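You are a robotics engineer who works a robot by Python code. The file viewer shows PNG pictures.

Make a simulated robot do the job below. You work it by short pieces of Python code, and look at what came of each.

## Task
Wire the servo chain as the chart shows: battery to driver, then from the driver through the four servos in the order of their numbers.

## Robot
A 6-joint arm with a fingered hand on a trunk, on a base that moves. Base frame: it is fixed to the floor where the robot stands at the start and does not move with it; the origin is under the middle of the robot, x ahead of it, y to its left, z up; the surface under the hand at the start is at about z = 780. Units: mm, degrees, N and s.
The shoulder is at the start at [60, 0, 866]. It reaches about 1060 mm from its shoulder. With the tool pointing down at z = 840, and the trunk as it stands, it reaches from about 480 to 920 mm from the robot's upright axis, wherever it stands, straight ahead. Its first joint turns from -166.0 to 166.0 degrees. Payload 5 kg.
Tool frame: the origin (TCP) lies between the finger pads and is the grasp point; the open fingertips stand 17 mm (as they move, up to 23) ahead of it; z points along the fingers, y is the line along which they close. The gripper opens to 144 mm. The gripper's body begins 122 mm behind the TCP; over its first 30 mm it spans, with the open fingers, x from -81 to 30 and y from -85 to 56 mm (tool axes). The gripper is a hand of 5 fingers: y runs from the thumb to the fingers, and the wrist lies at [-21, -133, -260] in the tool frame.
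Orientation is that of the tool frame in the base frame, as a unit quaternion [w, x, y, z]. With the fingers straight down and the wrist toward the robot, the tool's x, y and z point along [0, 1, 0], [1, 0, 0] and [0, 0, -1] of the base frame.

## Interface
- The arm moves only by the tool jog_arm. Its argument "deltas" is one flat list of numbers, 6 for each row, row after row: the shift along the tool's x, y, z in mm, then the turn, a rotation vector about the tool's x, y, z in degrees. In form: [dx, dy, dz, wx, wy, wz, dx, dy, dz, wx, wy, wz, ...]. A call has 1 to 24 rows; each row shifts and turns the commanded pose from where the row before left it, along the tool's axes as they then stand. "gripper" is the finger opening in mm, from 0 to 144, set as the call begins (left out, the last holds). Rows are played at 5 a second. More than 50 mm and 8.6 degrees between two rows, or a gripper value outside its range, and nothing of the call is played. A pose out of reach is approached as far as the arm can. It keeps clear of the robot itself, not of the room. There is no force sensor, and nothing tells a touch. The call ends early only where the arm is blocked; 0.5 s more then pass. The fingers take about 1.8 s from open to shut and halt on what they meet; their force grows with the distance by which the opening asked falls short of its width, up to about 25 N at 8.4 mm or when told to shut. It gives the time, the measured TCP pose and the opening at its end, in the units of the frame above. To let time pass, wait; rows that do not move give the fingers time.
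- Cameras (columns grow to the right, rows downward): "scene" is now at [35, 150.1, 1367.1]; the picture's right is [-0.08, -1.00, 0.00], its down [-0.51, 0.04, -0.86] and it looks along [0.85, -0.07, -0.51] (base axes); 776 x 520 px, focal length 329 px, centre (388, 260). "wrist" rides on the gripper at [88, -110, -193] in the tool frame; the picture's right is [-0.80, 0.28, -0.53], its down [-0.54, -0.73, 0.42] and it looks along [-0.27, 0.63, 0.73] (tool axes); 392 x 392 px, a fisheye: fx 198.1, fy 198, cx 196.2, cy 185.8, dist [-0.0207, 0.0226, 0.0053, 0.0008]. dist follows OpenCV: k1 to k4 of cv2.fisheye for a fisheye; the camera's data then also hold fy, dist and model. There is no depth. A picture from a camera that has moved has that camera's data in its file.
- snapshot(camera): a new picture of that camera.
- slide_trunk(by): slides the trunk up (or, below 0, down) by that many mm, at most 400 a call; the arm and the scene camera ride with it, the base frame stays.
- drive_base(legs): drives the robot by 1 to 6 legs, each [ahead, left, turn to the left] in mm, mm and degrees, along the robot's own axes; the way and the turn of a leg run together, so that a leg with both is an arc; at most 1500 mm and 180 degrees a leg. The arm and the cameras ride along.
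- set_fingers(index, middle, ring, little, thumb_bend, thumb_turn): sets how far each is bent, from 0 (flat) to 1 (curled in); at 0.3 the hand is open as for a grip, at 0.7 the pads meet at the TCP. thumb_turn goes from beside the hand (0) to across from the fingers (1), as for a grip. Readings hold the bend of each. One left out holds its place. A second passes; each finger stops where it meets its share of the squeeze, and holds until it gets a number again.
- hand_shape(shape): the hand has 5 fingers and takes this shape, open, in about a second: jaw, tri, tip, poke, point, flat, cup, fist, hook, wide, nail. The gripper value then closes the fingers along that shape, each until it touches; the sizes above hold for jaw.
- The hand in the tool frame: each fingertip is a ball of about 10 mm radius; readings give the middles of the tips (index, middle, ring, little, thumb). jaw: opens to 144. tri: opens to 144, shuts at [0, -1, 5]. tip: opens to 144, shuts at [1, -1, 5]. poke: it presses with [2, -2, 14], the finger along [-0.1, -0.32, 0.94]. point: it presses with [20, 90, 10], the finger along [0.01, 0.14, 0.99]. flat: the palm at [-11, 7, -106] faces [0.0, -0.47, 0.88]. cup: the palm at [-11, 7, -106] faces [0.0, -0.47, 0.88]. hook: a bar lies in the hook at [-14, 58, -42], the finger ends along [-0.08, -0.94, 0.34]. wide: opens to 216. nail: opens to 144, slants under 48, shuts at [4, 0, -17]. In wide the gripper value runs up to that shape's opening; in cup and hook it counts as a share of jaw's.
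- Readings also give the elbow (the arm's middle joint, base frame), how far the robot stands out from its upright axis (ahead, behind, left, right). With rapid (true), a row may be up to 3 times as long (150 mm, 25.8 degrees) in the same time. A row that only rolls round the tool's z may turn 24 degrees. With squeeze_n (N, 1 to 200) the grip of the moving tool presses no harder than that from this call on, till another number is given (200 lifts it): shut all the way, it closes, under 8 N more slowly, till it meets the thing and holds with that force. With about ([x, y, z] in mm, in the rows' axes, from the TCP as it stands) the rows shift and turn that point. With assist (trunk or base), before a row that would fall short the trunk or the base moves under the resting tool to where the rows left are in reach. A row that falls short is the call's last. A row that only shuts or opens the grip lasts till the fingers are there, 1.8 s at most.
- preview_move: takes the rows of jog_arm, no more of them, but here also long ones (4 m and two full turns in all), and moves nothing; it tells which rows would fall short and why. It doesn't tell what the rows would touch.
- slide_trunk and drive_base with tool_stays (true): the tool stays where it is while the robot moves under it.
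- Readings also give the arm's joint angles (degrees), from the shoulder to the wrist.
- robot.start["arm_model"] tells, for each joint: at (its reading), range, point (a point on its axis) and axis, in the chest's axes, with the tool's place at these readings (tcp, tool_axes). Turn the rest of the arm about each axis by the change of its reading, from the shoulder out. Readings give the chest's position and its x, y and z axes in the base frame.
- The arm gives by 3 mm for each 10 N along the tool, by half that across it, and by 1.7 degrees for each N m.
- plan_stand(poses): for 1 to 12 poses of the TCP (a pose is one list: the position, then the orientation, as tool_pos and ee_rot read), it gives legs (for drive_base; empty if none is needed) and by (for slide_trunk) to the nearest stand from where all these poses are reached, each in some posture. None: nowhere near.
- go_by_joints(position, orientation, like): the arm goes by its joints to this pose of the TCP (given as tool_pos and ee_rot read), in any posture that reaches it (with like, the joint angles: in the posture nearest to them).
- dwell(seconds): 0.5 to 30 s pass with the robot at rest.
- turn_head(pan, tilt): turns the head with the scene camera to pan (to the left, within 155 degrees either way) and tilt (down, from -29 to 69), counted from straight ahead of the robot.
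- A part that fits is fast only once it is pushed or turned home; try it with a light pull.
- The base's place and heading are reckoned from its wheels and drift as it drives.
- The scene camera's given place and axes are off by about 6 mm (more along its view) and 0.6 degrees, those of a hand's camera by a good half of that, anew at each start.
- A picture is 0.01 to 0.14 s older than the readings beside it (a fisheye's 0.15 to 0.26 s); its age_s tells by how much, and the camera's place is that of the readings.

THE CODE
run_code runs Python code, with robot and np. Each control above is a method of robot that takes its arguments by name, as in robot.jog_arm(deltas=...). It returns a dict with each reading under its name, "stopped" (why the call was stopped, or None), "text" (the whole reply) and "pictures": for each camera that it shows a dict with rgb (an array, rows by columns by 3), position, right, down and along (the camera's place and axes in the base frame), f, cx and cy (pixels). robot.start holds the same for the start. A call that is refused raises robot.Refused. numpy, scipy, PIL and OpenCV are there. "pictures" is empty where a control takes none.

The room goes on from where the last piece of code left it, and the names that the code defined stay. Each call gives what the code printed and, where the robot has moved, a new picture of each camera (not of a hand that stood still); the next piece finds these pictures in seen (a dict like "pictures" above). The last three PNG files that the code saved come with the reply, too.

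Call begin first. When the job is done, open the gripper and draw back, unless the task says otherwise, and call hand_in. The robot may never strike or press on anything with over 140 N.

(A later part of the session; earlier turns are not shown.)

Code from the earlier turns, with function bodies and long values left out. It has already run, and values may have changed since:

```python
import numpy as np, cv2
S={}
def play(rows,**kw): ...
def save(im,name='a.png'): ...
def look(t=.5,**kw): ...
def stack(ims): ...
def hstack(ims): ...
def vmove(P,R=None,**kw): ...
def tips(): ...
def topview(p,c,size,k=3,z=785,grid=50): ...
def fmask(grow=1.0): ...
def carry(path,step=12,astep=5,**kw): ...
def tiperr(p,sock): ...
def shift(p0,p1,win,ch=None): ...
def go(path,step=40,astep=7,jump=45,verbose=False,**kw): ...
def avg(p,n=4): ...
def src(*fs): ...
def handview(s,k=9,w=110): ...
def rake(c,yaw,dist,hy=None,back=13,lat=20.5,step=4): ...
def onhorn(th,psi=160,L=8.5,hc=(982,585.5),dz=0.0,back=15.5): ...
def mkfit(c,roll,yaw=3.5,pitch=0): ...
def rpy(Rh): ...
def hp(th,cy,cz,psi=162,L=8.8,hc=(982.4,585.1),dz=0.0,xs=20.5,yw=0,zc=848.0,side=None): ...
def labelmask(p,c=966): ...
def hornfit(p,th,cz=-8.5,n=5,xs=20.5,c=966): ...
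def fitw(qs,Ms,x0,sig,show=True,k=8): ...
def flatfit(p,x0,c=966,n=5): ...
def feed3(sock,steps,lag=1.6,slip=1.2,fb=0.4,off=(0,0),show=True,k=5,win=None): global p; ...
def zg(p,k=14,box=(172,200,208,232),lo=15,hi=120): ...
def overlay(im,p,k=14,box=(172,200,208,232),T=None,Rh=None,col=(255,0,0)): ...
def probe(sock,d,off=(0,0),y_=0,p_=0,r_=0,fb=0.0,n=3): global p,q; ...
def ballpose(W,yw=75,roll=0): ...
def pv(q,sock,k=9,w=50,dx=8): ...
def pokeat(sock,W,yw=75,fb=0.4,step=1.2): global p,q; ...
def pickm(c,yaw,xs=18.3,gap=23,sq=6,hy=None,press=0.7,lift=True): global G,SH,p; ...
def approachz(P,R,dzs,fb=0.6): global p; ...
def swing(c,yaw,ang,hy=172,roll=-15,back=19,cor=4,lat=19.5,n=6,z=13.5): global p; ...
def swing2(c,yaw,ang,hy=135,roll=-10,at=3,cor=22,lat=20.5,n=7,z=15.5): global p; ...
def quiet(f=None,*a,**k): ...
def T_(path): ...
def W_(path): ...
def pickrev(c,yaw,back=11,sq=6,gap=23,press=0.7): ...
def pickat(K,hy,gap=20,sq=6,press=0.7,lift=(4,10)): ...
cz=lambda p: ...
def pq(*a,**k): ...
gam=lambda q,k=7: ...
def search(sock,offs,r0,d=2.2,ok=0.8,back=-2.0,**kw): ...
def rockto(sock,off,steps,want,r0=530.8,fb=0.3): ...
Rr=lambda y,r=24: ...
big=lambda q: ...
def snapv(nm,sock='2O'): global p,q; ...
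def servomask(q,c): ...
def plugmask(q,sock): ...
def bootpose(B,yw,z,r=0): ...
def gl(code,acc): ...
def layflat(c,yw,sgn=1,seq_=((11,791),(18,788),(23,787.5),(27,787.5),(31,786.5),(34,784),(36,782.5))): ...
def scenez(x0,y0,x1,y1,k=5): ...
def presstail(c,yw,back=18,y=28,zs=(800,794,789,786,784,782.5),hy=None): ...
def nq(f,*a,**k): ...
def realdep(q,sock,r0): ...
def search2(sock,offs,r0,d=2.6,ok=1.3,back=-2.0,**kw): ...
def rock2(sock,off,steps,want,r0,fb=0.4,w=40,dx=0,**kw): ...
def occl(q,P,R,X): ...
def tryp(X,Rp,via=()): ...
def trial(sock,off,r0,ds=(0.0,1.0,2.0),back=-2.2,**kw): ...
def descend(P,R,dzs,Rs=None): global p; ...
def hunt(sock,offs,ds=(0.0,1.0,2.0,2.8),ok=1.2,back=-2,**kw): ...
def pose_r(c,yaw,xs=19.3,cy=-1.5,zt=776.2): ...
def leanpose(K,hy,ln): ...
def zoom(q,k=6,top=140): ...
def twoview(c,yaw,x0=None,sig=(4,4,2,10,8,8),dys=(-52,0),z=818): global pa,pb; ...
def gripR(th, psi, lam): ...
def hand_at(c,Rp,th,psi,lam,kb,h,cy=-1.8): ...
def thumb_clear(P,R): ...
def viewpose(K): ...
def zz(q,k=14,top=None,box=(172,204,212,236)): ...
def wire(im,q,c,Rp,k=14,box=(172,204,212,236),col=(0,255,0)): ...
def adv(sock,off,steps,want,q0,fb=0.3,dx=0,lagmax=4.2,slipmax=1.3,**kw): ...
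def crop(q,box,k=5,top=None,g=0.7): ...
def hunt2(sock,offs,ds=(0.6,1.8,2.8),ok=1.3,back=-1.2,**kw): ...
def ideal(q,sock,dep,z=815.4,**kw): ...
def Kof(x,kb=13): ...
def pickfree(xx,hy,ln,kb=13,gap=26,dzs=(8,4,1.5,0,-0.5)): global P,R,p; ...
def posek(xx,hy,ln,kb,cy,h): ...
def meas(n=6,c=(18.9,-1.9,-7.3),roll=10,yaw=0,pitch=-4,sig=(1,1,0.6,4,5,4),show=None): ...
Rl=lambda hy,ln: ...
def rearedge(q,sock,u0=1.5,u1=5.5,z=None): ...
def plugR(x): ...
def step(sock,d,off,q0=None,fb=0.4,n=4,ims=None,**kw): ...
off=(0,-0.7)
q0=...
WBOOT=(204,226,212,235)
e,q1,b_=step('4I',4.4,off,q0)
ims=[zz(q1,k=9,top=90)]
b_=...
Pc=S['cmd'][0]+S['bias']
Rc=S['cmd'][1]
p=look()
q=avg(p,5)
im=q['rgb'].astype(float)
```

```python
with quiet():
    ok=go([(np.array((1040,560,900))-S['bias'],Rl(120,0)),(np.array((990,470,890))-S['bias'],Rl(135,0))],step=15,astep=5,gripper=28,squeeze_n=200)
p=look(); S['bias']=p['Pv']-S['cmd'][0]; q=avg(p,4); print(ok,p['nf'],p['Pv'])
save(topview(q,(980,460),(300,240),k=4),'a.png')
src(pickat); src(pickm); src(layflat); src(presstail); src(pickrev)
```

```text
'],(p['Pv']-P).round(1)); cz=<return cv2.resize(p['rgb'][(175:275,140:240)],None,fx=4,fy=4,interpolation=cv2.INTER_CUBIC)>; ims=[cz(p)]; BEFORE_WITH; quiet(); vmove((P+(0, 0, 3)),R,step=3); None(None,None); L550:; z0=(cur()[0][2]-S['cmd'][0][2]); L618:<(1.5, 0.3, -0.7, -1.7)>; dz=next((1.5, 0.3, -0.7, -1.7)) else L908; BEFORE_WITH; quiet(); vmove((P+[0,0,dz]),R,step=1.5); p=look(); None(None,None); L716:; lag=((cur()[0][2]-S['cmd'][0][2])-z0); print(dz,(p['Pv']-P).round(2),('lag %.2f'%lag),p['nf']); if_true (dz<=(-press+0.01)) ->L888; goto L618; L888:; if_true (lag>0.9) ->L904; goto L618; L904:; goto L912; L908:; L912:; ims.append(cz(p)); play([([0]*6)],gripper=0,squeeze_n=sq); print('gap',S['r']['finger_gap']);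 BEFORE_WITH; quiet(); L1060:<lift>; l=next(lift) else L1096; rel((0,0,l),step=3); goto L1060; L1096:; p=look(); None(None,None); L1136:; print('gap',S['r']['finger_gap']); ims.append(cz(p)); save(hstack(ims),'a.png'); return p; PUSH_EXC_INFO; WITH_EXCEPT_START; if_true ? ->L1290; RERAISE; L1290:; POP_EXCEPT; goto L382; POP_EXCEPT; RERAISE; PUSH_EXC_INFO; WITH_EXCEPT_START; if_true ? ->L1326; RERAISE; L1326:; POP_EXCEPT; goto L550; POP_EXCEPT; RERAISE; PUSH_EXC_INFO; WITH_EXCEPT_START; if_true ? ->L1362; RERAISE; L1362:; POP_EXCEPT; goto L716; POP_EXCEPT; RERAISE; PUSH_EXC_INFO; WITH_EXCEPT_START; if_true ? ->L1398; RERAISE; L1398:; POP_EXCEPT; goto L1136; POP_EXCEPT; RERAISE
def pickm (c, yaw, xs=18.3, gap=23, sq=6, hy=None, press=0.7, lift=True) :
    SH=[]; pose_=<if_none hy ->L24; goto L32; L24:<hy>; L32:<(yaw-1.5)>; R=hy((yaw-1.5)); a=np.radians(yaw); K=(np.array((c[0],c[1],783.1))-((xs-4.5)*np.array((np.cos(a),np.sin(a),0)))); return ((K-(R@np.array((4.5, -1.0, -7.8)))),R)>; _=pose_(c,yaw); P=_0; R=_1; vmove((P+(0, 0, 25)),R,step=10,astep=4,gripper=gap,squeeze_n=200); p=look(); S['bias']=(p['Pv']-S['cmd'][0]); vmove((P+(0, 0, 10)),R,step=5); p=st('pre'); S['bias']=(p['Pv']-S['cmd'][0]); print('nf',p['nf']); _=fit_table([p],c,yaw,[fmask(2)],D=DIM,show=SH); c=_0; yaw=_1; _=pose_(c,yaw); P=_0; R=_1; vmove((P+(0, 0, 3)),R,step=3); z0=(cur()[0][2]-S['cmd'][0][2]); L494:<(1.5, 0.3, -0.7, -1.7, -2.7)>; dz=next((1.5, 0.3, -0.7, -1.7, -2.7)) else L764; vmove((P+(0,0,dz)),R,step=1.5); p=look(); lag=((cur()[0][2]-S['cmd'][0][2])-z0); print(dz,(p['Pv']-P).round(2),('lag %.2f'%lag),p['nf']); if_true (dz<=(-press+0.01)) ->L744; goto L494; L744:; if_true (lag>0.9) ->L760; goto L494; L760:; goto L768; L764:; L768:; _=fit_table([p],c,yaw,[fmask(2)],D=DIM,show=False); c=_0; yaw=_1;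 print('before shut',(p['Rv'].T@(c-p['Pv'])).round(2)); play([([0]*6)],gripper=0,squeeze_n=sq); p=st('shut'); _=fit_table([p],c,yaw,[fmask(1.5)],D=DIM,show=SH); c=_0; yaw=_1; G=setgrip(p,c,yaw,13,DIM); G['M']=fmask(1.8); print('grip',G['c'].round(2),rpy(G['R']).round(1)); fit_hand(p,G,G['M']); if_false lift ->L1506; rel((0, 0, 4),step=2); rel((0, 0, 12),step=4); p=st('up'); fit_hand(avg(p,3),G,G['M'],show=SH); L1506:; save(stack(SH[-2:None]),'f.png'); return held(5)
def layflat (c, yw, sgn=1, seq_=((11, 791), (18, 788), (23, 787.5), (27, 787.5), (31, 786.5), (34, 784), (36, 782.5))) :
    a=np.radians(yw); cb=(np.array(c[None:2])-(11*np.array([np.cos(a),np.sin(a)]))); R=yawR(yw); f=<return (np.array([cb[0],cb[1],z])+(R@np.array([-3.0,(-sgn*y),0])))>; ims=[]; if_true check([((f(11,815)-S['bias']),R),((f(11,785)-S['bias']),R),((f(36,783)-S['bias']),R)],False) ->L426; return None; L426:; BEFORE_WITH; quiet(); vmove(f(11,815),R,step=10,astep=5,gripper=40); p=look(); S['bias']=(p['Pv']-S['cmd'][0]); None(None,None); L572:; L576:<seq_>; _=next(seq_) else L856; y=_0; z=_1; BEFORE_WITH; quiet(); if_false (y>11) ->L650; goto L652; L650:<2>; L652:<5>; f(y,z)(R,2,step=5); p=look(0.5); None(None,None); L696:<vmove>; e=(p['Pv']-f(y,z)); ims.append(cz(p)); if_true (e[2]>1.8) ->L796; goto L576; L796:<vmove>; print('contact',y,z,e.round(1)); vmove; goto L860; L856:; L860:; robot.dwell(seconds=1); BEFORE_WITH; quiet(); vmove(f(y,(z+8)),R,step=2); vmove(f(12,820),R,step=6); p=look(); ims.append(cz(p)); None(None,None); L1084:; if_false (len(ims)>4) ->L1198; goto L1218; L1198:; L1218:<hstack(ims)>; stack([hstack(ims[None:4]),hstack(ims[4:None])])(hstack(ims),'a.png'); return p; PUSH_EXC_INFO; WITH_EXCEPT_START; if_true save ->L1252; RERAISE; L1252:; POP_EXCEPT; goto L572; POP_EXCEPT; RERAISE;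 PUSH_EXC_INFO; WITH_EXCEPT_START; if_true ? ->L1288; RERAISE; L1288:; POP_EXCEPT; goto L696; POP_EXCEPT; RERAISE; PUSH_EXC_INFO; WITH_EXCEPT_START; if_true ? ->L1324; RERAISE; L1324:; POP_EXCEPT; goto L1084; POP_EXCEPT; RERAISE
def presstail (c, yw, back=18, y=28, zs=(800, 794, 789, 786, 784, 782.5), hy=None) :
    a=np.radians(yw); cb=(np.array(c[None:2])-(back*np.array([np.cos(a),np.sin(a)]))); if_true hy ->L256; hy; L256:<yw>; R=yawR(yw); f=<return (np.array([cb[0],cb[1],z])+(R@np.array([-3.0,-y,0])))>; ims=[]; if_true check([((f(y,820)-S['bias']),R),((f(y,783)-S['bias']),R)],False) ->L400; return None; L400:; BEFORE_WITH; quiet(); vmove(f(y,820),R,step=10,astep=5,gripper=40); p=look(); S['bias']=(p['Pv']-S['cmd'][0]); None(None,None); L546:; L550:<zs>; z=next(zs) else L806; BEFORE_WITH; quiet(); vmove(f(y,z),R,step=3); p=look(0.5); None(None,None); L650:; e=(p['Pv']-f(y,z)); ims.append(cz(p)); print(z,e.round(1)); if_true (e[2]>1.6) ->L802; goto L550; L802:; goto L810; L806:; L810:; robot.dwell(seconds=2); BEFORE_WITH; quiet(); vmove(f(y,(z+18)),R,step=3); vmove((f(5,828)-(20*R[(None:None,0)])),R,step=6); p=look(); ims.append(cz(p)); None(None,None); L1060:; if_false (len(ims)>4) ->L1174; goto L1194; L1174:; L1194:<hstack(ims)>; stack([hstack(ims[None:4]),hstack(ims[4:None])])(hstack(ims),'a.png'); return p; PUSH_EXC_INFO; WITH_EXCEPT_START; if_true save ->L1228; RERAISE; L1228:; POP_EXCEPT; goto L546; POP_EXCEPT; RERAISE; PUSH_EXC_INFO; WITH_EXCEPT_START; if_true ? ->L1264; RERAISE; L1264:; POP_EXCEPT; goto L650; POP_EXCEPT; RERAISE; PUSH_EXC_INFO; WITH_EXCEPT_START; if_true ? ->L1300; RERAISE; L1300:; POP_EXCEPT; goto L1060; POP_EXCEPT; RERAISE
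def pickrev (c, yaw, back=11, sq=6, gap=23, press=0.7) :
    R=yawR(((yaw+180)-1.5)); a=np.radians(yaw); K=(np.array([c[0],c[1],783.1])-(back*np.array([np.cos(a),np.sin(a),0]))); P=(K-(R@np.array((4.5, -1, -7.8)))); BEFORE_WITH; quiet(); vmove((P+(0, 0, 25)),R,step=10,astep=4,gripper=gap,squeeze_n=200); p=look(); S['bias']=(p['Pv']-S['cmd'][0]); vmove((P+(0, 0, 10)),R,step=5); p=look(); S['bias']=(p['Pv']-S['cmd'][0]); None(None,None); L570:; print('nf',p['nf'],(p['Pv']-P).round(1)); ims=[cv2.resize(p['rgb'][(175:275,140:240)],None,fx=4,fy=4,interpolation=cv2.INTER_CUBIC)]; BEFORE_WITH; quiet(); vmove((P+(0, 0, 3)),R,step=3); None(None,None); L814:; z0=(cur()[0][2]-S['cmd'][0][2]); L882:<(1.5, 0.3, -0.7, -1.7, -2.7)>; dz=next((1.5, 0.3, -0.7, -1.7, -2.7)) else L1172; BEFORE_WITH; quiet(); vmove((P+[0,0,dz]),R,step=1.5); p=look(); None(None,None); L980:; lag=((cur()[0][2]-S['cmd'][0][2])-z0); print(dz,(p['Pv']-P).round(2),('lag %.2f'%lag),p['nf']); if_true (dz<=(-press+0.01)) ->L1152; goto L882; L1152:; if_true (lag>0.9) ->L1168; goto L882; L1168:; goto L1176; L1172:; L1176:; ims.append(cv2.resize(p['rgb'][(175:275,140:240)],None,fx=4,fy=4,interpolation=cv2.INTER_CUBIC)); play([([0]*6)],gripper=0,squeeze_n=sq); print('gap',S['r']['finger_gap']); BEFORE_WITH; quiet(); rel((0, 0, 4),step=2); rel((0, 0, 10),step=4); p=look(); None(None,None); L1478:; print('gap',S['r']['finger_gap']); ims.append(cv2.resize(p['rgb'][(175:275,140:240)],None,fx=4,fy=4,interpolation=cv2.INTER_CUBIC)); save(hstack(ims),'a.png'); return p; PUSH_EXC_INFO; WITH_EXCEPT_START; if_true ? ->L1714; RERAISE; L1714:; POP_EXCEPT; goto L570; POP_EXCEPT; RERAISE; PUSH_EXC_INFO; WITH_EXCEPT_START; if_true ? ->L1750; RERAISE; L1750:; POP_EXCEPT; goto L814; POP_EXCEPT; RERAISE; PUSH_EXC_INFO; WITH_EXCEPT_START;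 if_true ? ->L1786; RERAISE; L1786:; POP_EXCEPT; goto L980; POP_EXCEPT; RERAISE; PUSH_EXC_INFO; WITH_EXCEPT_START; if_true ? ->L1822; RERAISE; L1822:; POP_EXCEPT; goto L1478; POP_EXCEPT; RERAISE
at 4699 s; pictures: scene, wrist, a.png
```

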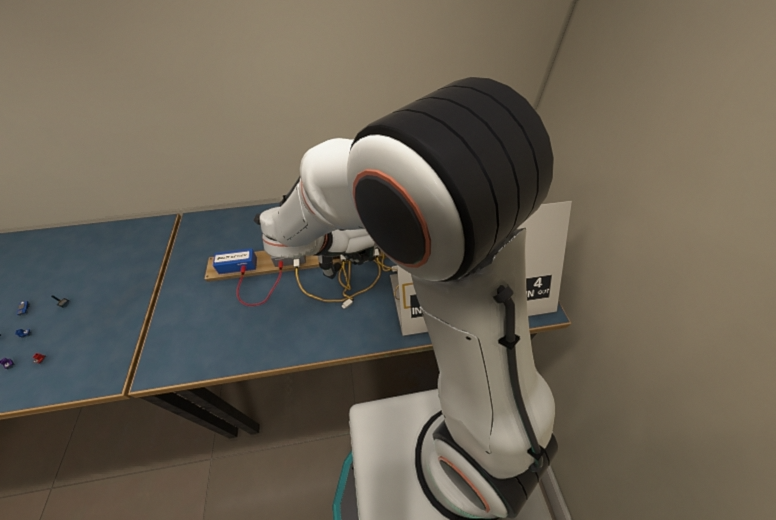

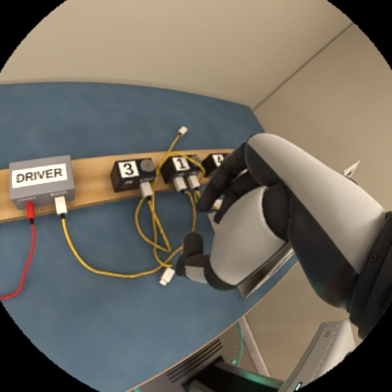

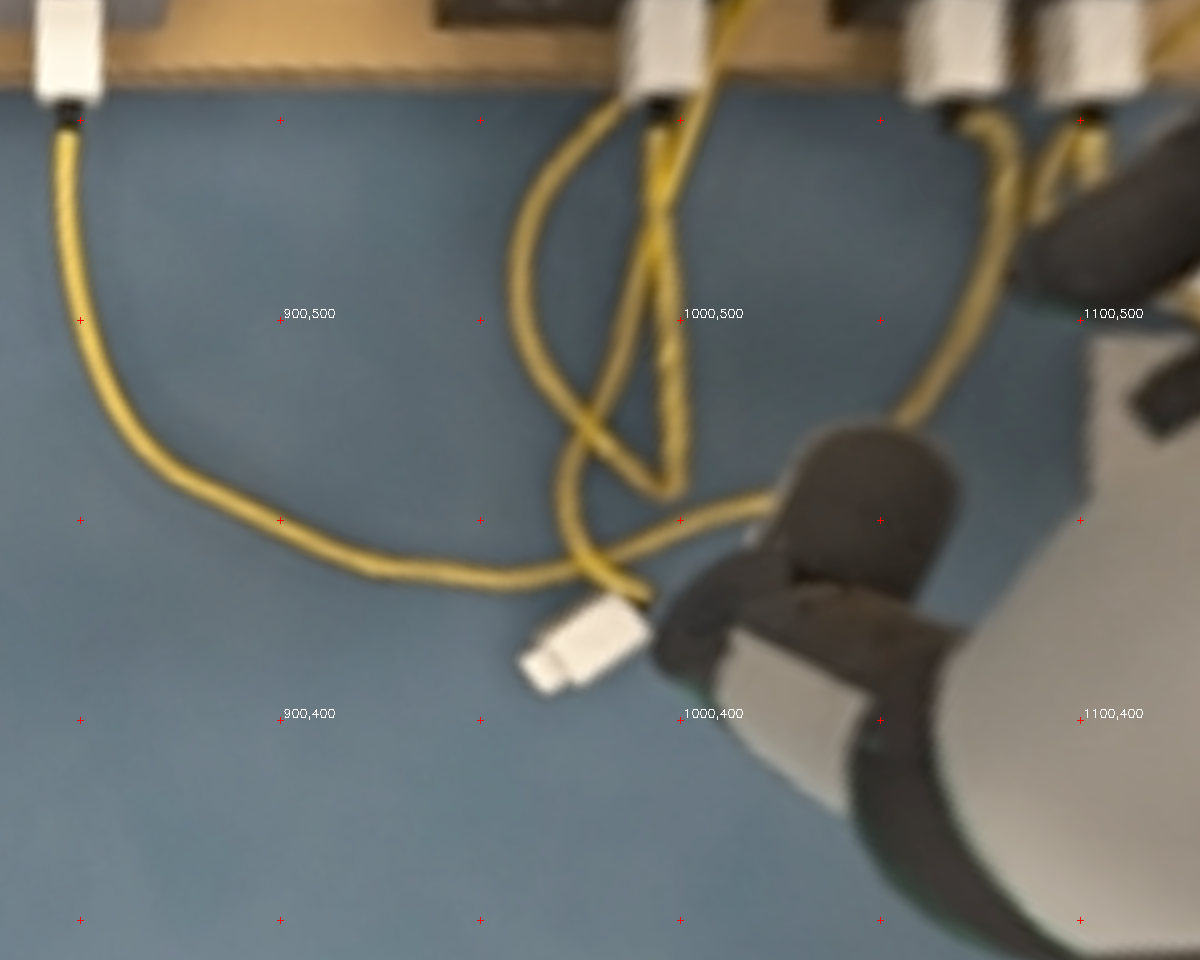

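```python
qs=[]
for P_,hy in [((1000,440,850),150),((935,425,850),75),((945,395,835),40)]:
    with quiet(): ok=go([(np.array(P_)-S['bias'],Rl(hy,0))],step=15,astep=6)
    if not ok: print('no',P_,W_([(np.array(P_)-S['bias'],Rl(hy,0))])); continue
    p=look(); q=avg(p,4); qs.append(q); print(p['nf'],p['Pv'].round(1))
save(hstack([topview(q,(985,470),(100,150),k=4) for q in qs]),'a.png')
save(hstack([cv2.resize(q['rgb'][140:340,100:240],None,fx=3,fy=3,interpolation=cv2.INTER_CUBIC) for q in qs]),'b.png')
```

```text
6 [1000.9  442.7  850.7]
6 [933.1 427.3 848.4]
4 [942.5 397.1 834.9]
at 4708 s; pictures: scene, wrist, a.png, b.png
```

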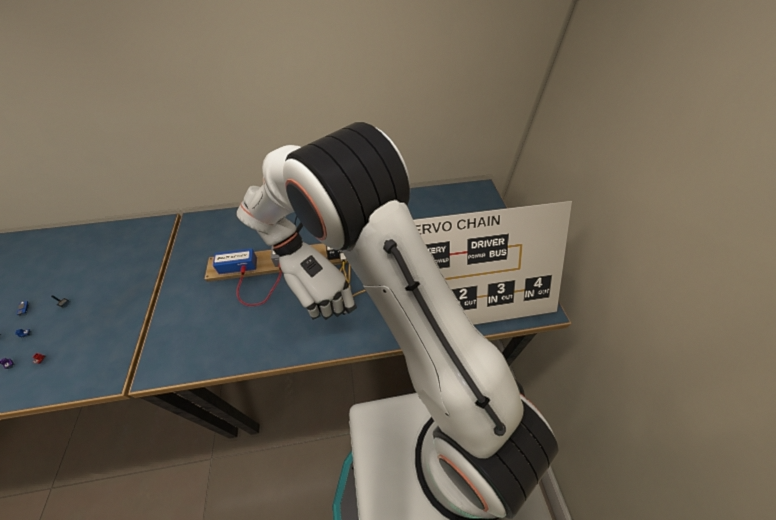

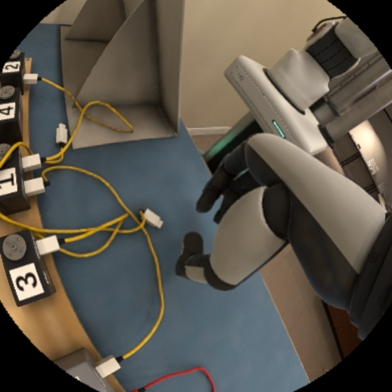

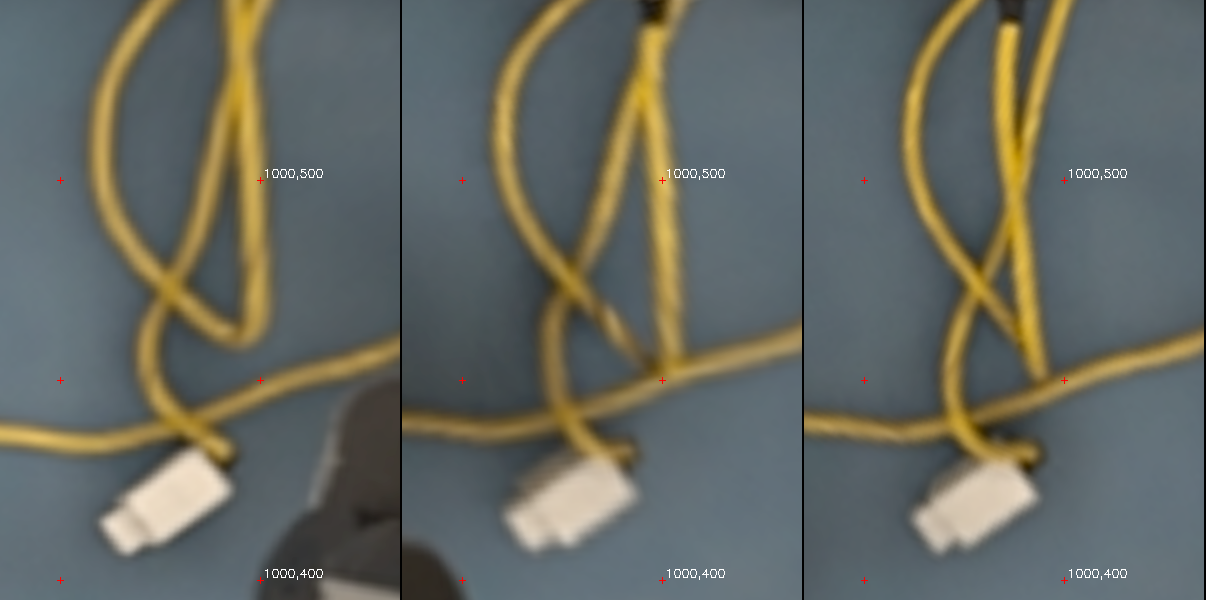

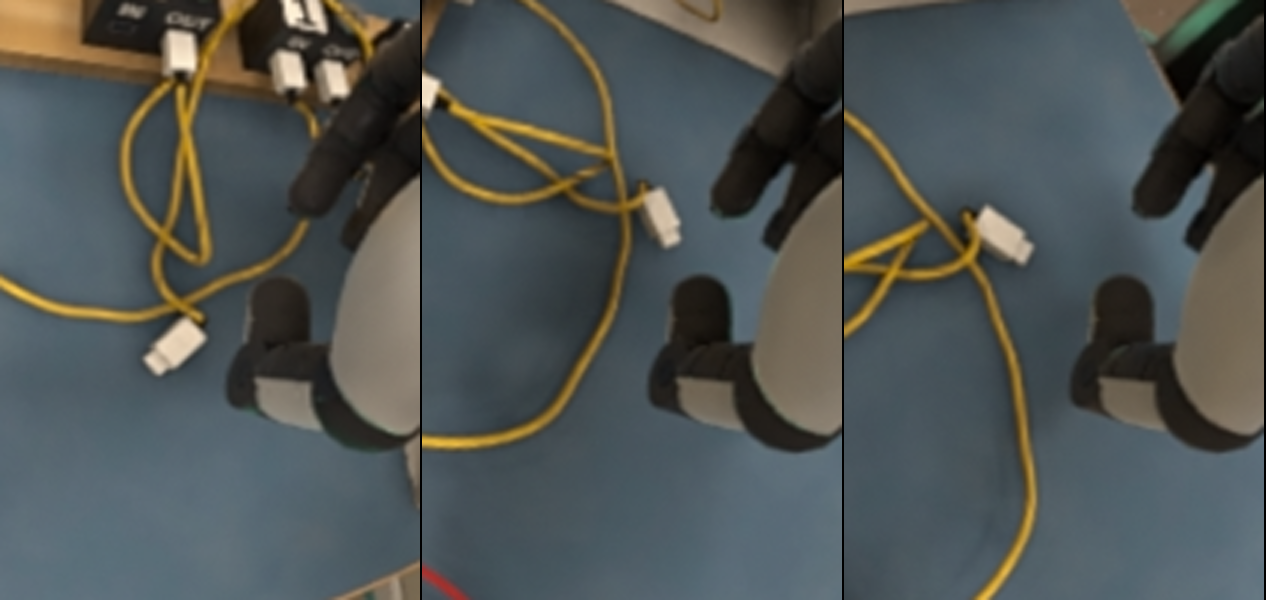

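```python
x1,ims=fitw(qs,[fmask(2)]*3,(971,414,784,215,0,0),(4,4,2,10,8,15))
x1,ims=fitw(qs,[fmask(2)]*3,x1,(4,4,2,10,8,15)); save(stack(ims),'f.png')
```

```text
[970.67 414.79 782.43 215.21   1.9    0.67] cost 1518.5 1638
[970.67 414.79 782.43 215.21   1.9    0.67] cost 1517.7 1638
at 4708 s; pictures: f.png
```

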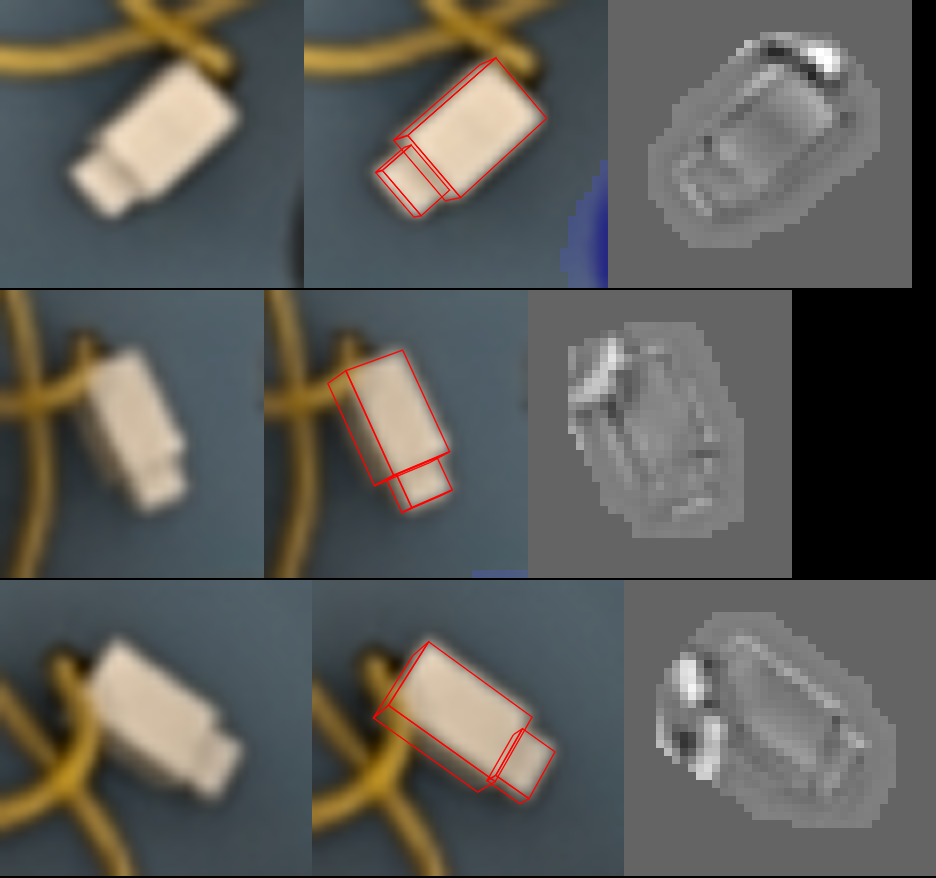

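```python
p=pickrev((970.7,414.8),215.2,back=8.5,sq=8,gap=24)
```

```text
nf 2 [ 0.1 -0.5  9.8]
1.5 [-0.99  0.35  2.01] lag 0.20 1
0.3 [-1.02  0.03  0.98] lag 0.70 1
-0.7 [-1.02  0.27  0.38] lag 1.50 1
gap 5.9
gap 2.9
at 4720 s; pictures: scene, wrist, a.png
```

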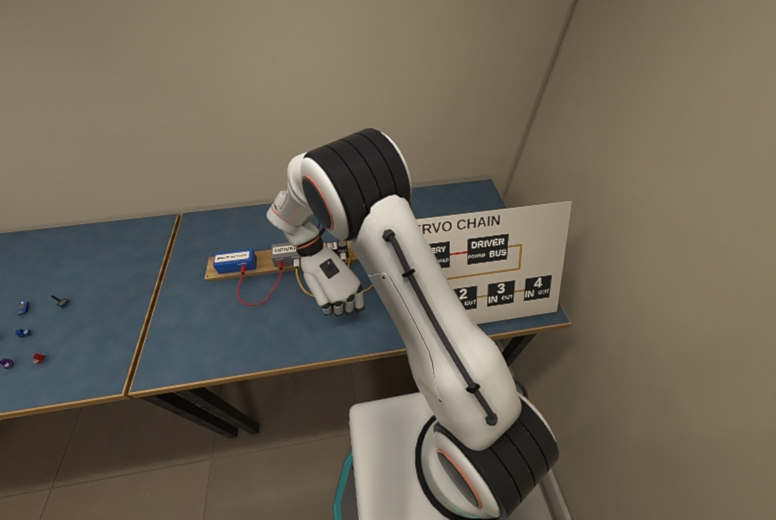

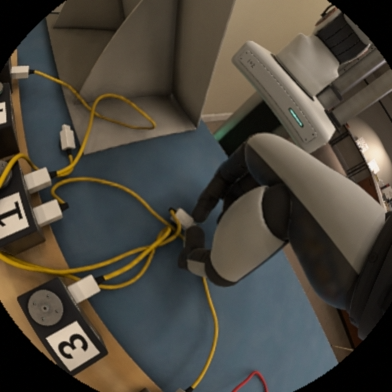

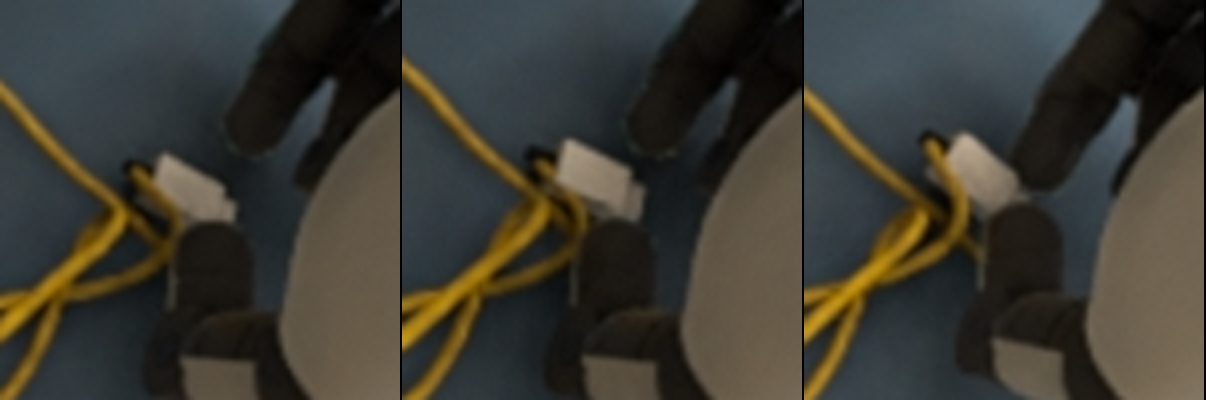

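```python
Pc=S['cmd'][0]+S['bias']; Rc=S['cmd'][1]; print(Pc)
ims=[]
with quiet():
    for k in (1,2,3):
        vmove(Pc+np.array([-14,-14,-3])*k,Rc,step=4); p=look(); ims.append(cz(p))
print(S['r']['finger_gap'])
save(hstack(ims),'a.png')
```

```text
[974.45678251 416.37092064 788.6       ]
2.9
at 4726 s; pictures: scene, wrist, a.png
```

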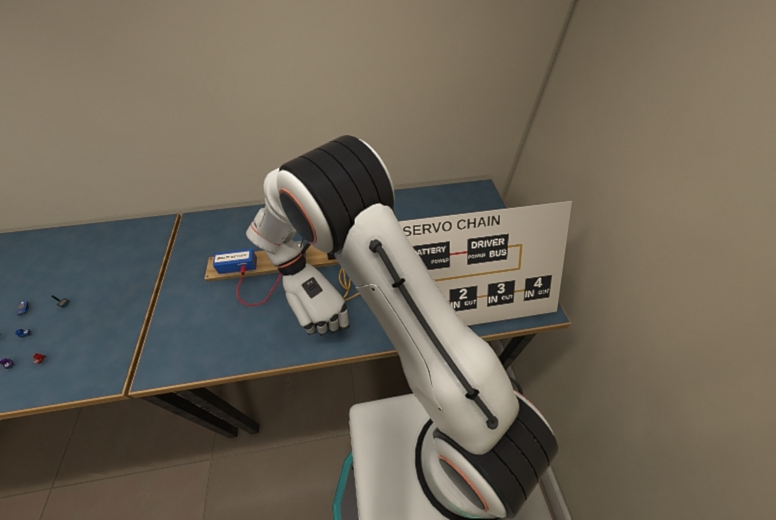

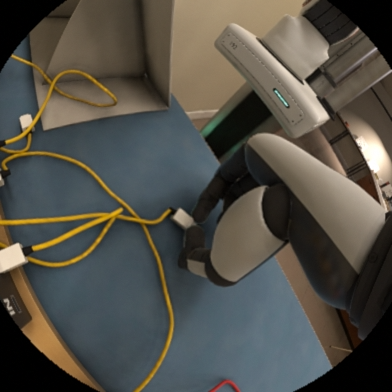

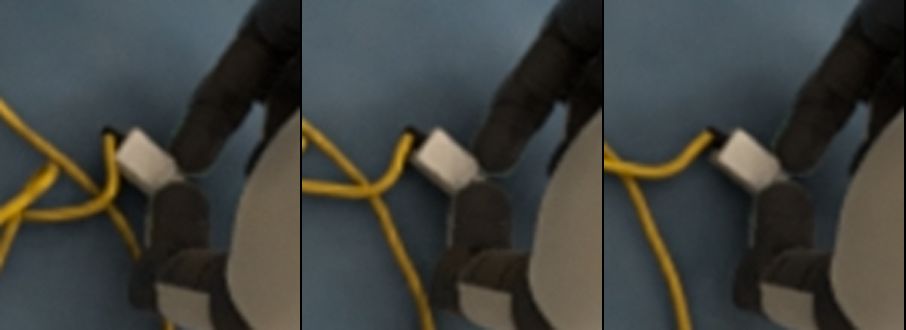

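```python
ims=[]
for P_ in [(895,350,782),(855,340,782),(815,335,782)]:
    with quiet(): vmove(P_,Rc,step=5); p=look()
    print(p['Pv'].round(1),S['r']['finger_gap'])
    ims.append(cv2.resize(p['rgb'][60:280,0:220],None,fx=2,fy=2,interpolation=cv2.INTER_CUBIC))
    if S['r']['finger_gap']<1.5: break
save(hstack(ims),'a.png'); save(scenez(280,210,440,350,6),'e.png')
```

```text
[894.9 352.2 782.1] 0.5
at 4729 s; pictures: scene, wrist, a.png, e.png
```

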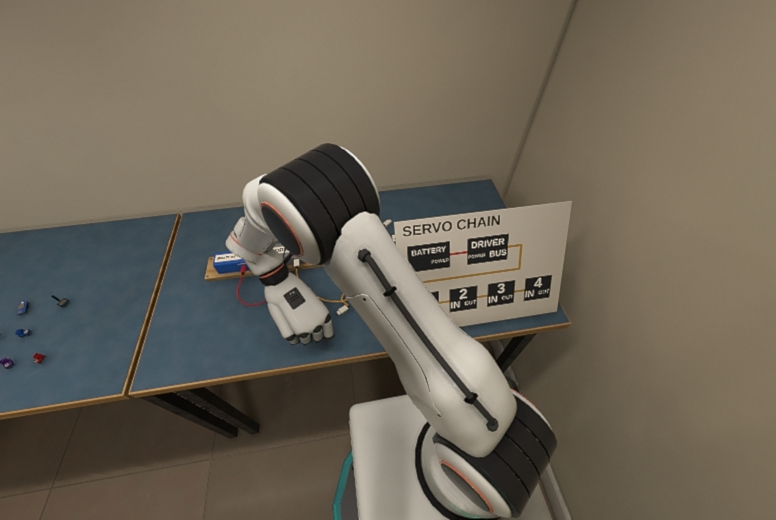

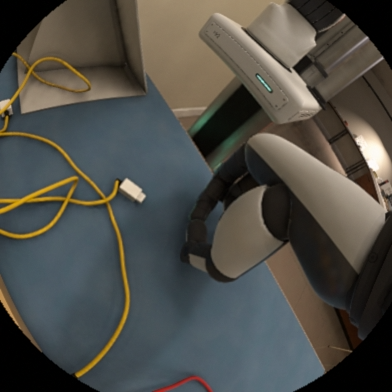

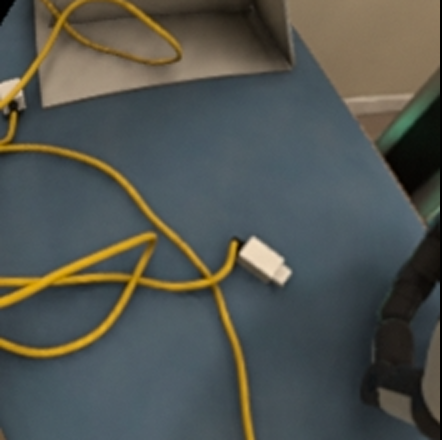

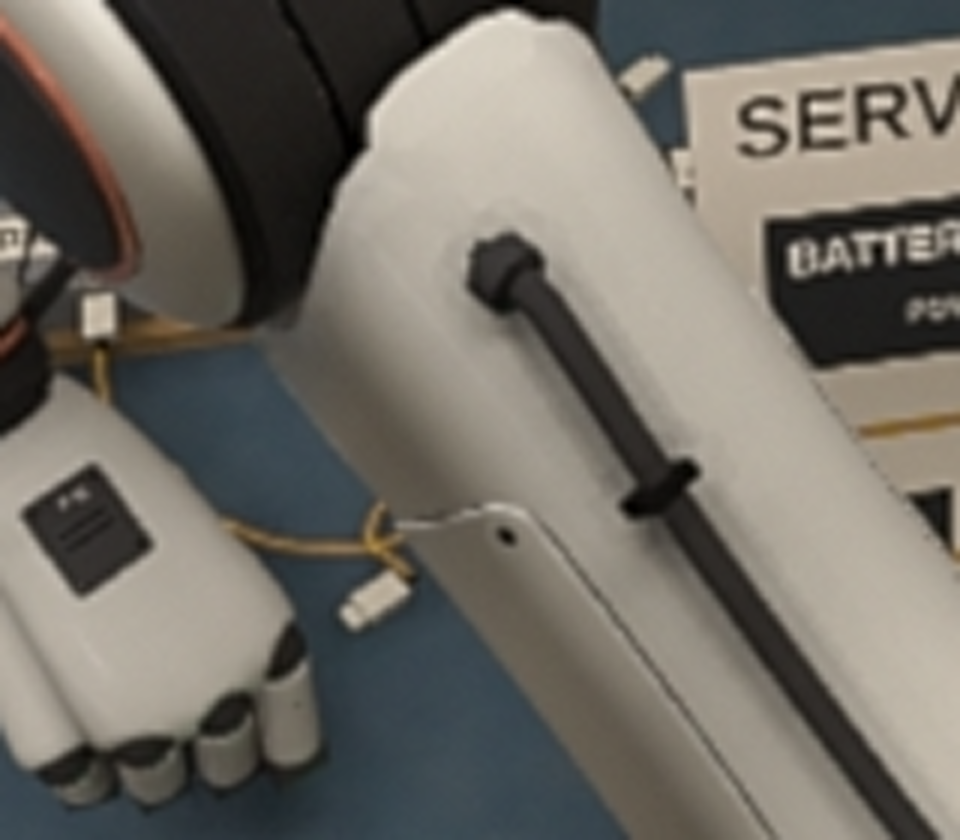

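```python
qs=[]
with quiet(): vmove((895,352,840),Rc,step=10,gripper=26,squeeze_n=200)
for P_,hy in [((985,490,905),75),((1065,545,900),140)]:
    with quiet(): ok=go([(np.array(P_)-S['bias'],Rl(hy,0))],step=20,astep=6)
    if not ok: print('no',P_,W_([(np.array(P_)-S['bias'],Rl(hy,0))])); continue
    p=look(); q=avg(p,4); qs.append(q); print(p['nf'],p['Pv'].round(1))
save(hstack([topview(q,(1050,520),(200,230),k=3,z=805) for q in qs]),'a.png')
save(cv2.resize(qs[0]['rgb'][90:290,40:240],None,fx=5,fy=5,interpolation=cv2.INTER_CUBIC),'b.png')
```

```text
6 [985.7 490.3 905.4]
2 [1069.2  542.9  900.5]
at 4736 s; pictures: scene, wrist, a.png, b.png
```

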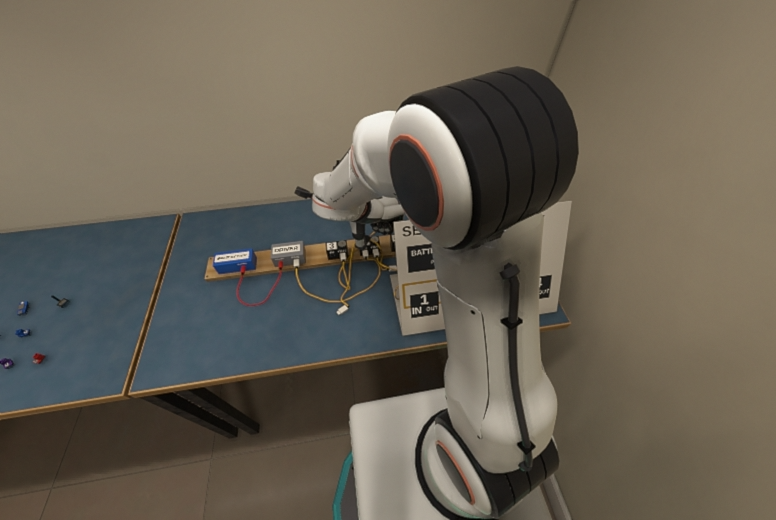

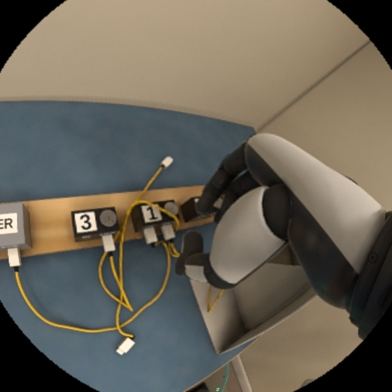

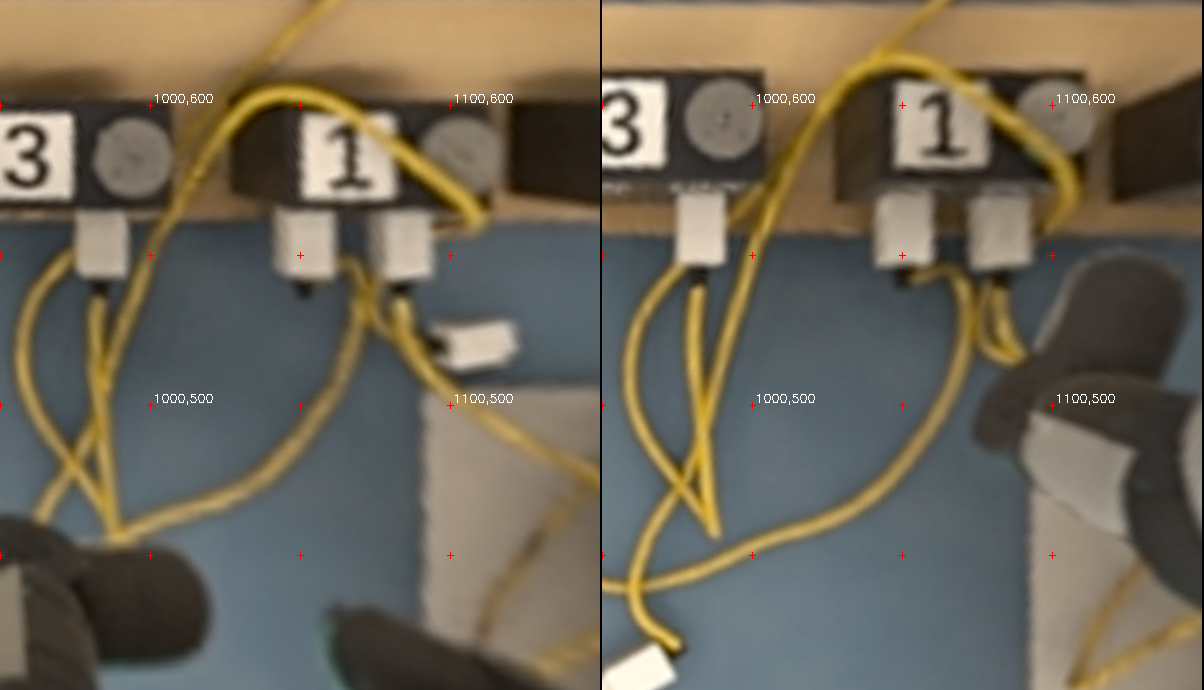

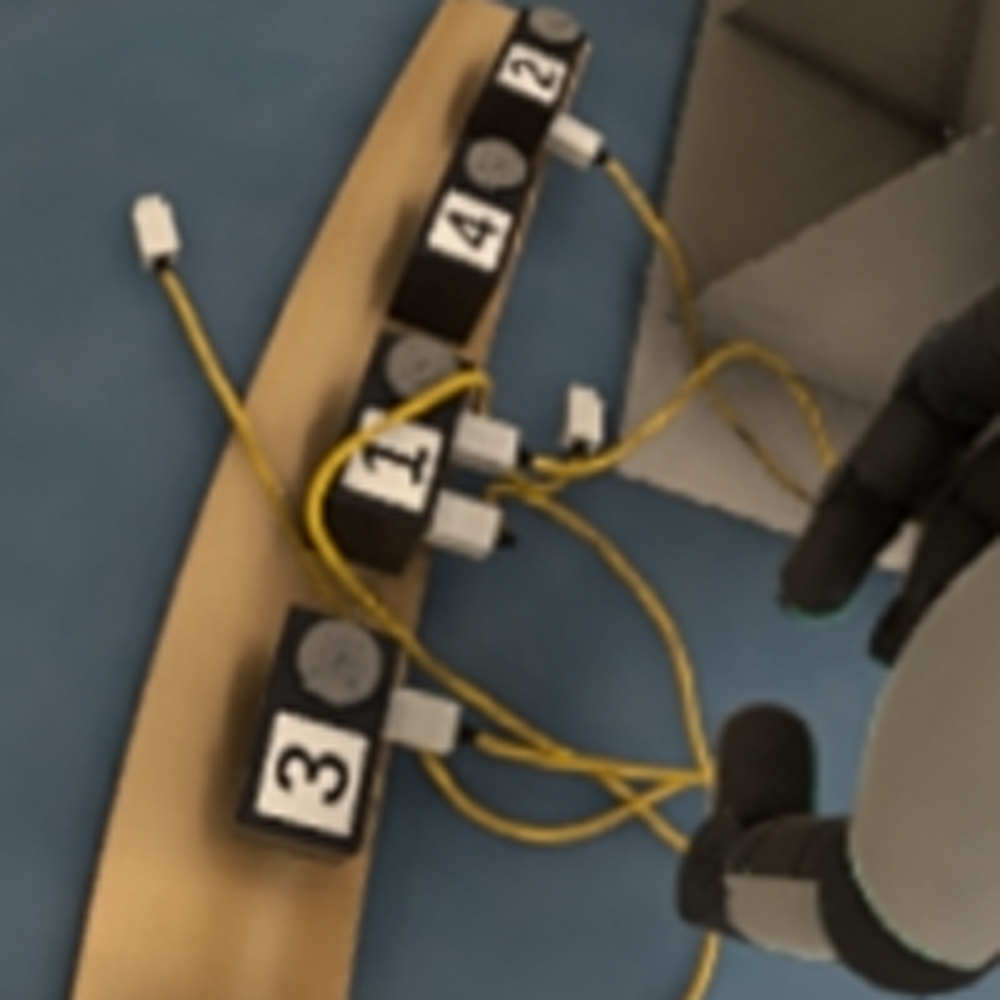

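```python
qs=[]
for P_,hy in [((985,490,905),100),((925,400,845),75),((935,385,830),36)]:
    with quiet(): ok=go([(np.array(P_)-S['bias'],Rl(hy,0))],step=20,astep=6)
    if not ok: print('no',P_); continue
    p=look(); q=avg(p,4); qs.append(q); print(p['nf'],p['Pv'].round(1))
S['bias']=p['Pv']-S['cmd'][0]
save(topview(qs[-1],(960,410),(120,120),k=6),'a.png')
x1,ims=fitw(qs[1:],[fmask(2)]*2,(956,397,783,215,0,0),(6,6,1,10,6,8))
x1,ims=fitw(qs[1:],[fmask(2)]*2,x1,(4,4,1,10,6,8)); save(stack(ims),'f.png')
```

```text
6 [985.6 490.2 905. ]
3 [924.2 401.5 845.2]
1 [933.  387.  829.9]
[955.35 398.85 783.74 210.19   2.15   0.94] cost 1086.9 1113
[955.34 398.86 783.77 210.19   2.19   0.95] cost 1100.5 1113
at 4743 s; pictures: scene, wrist, a.png, f.png
```

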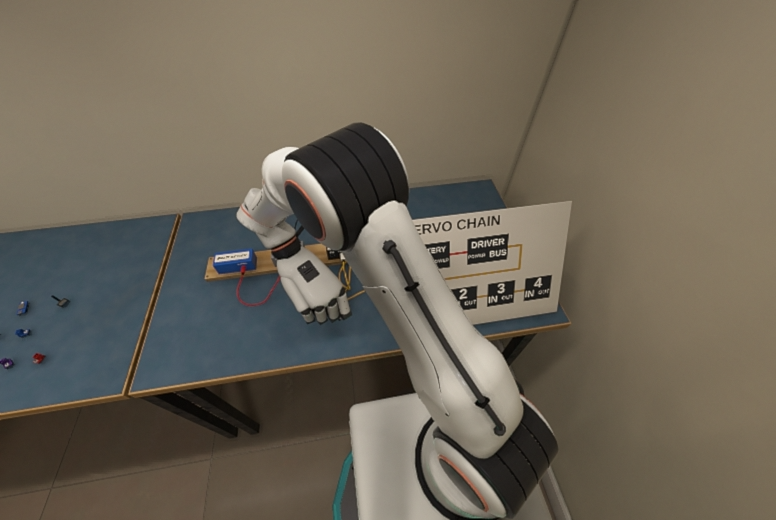

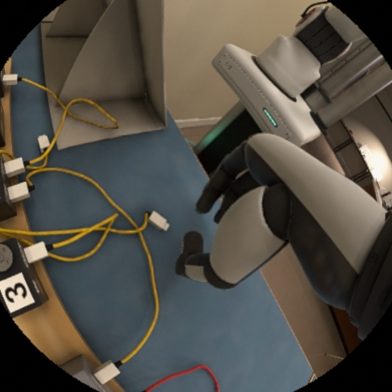

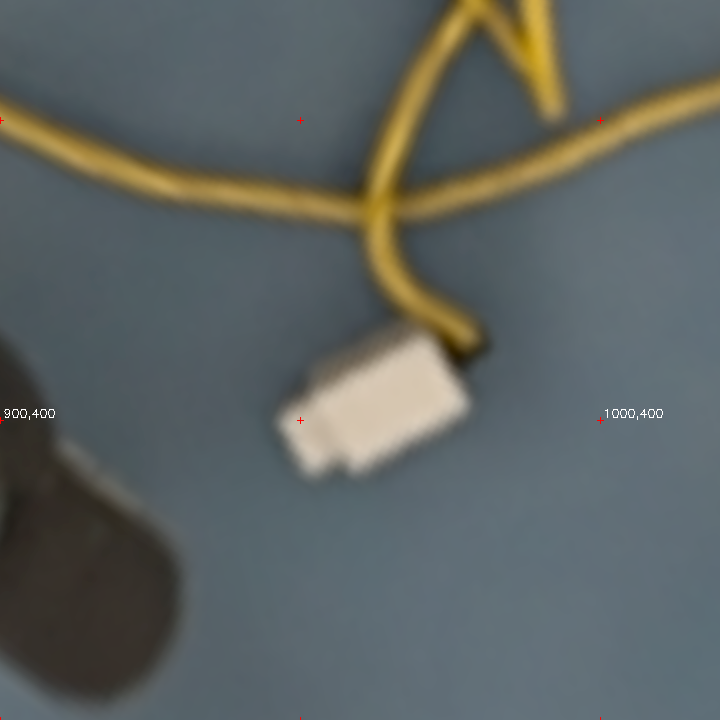

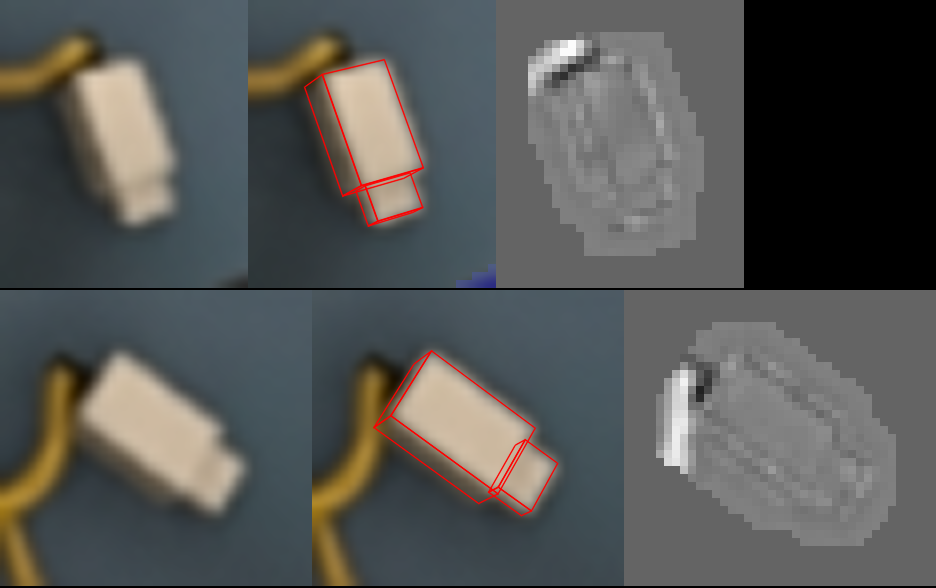

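```python
p=pickrev((955.3,398.9),210.2,back=10.5,sq=9,gap=24)
```

```text
nf 0 [-0.3  0.4 10.2]
1.5 [0.3  1.24 2.17] lag -0.10 0
0.3 [-0.3  -0.29  0.3 ] lag 0.20 0
-0.7 [0.72 0.58 0.56] lag 0.00 0
-1.7 [0.72 0.57 0.57] lag 1.00 0
gap 9.4
gap 8.4
at 4756 s; pictures: scene, wrist, a.png
```

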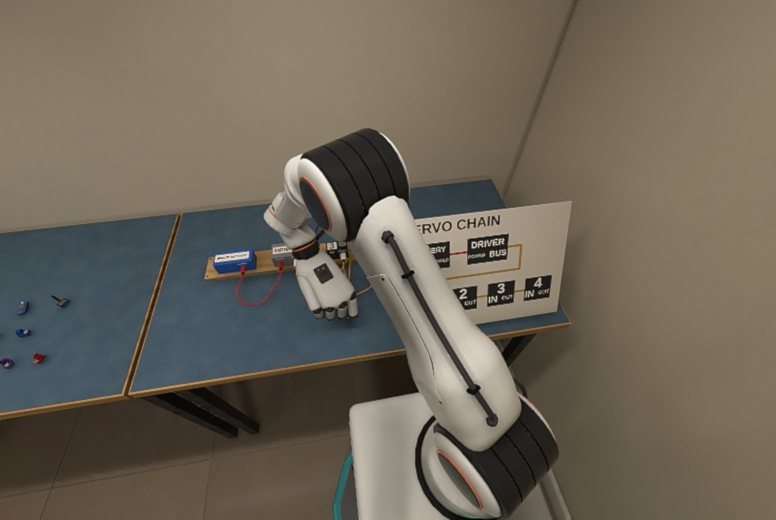

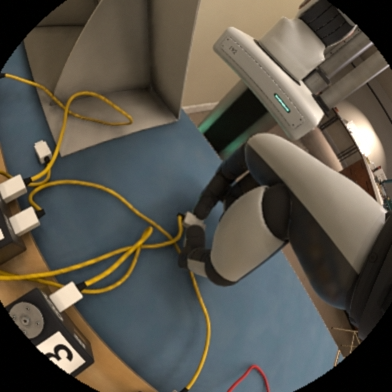

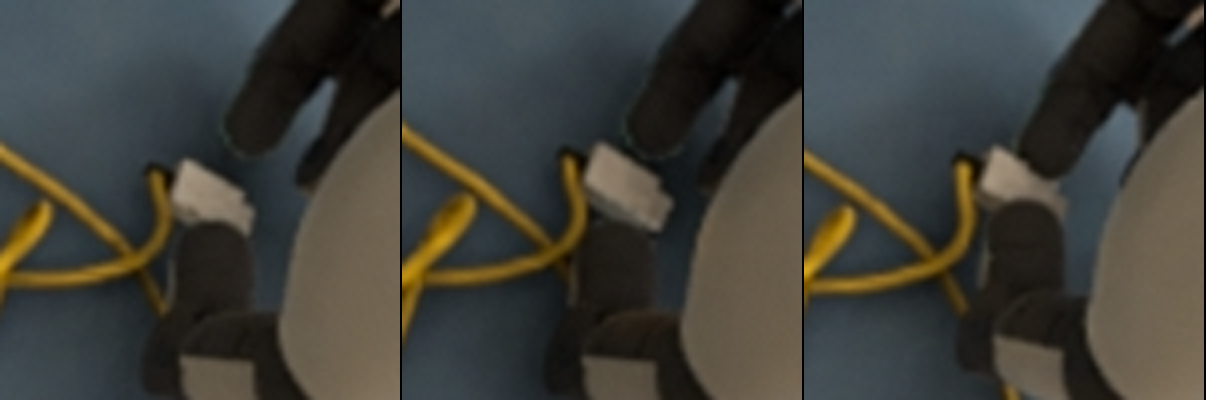

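```python
ims=[]
for P_,hy in [((940,380,797),55),((915,350,800),75),((885,325,800),80)]:
    with quiet(): ok=carry([(P_,Rl(hy,0))],step=5,astep=4); p=look()
    print(ok,p['Pv'].round(1),S['r']['finger_gap'])
    ims.append(cv2.resize(p['rgb'][70:270,20:230],None,fx=2,fy=2,interpolation=cv2.INTER_CUBIC))
    if not ok: break
save(hstack(ims),'a.png'); save(scenez(280,210,440,350,6),'e.png')
```

```text
True [938.7 380.8 797.8] 8.4
True [914.  350.8 800.6] 8.4
True [884.1 326.3 800.2] 8.4
at 4763 s; pictures: scene, wrist, a.png, e.png
```

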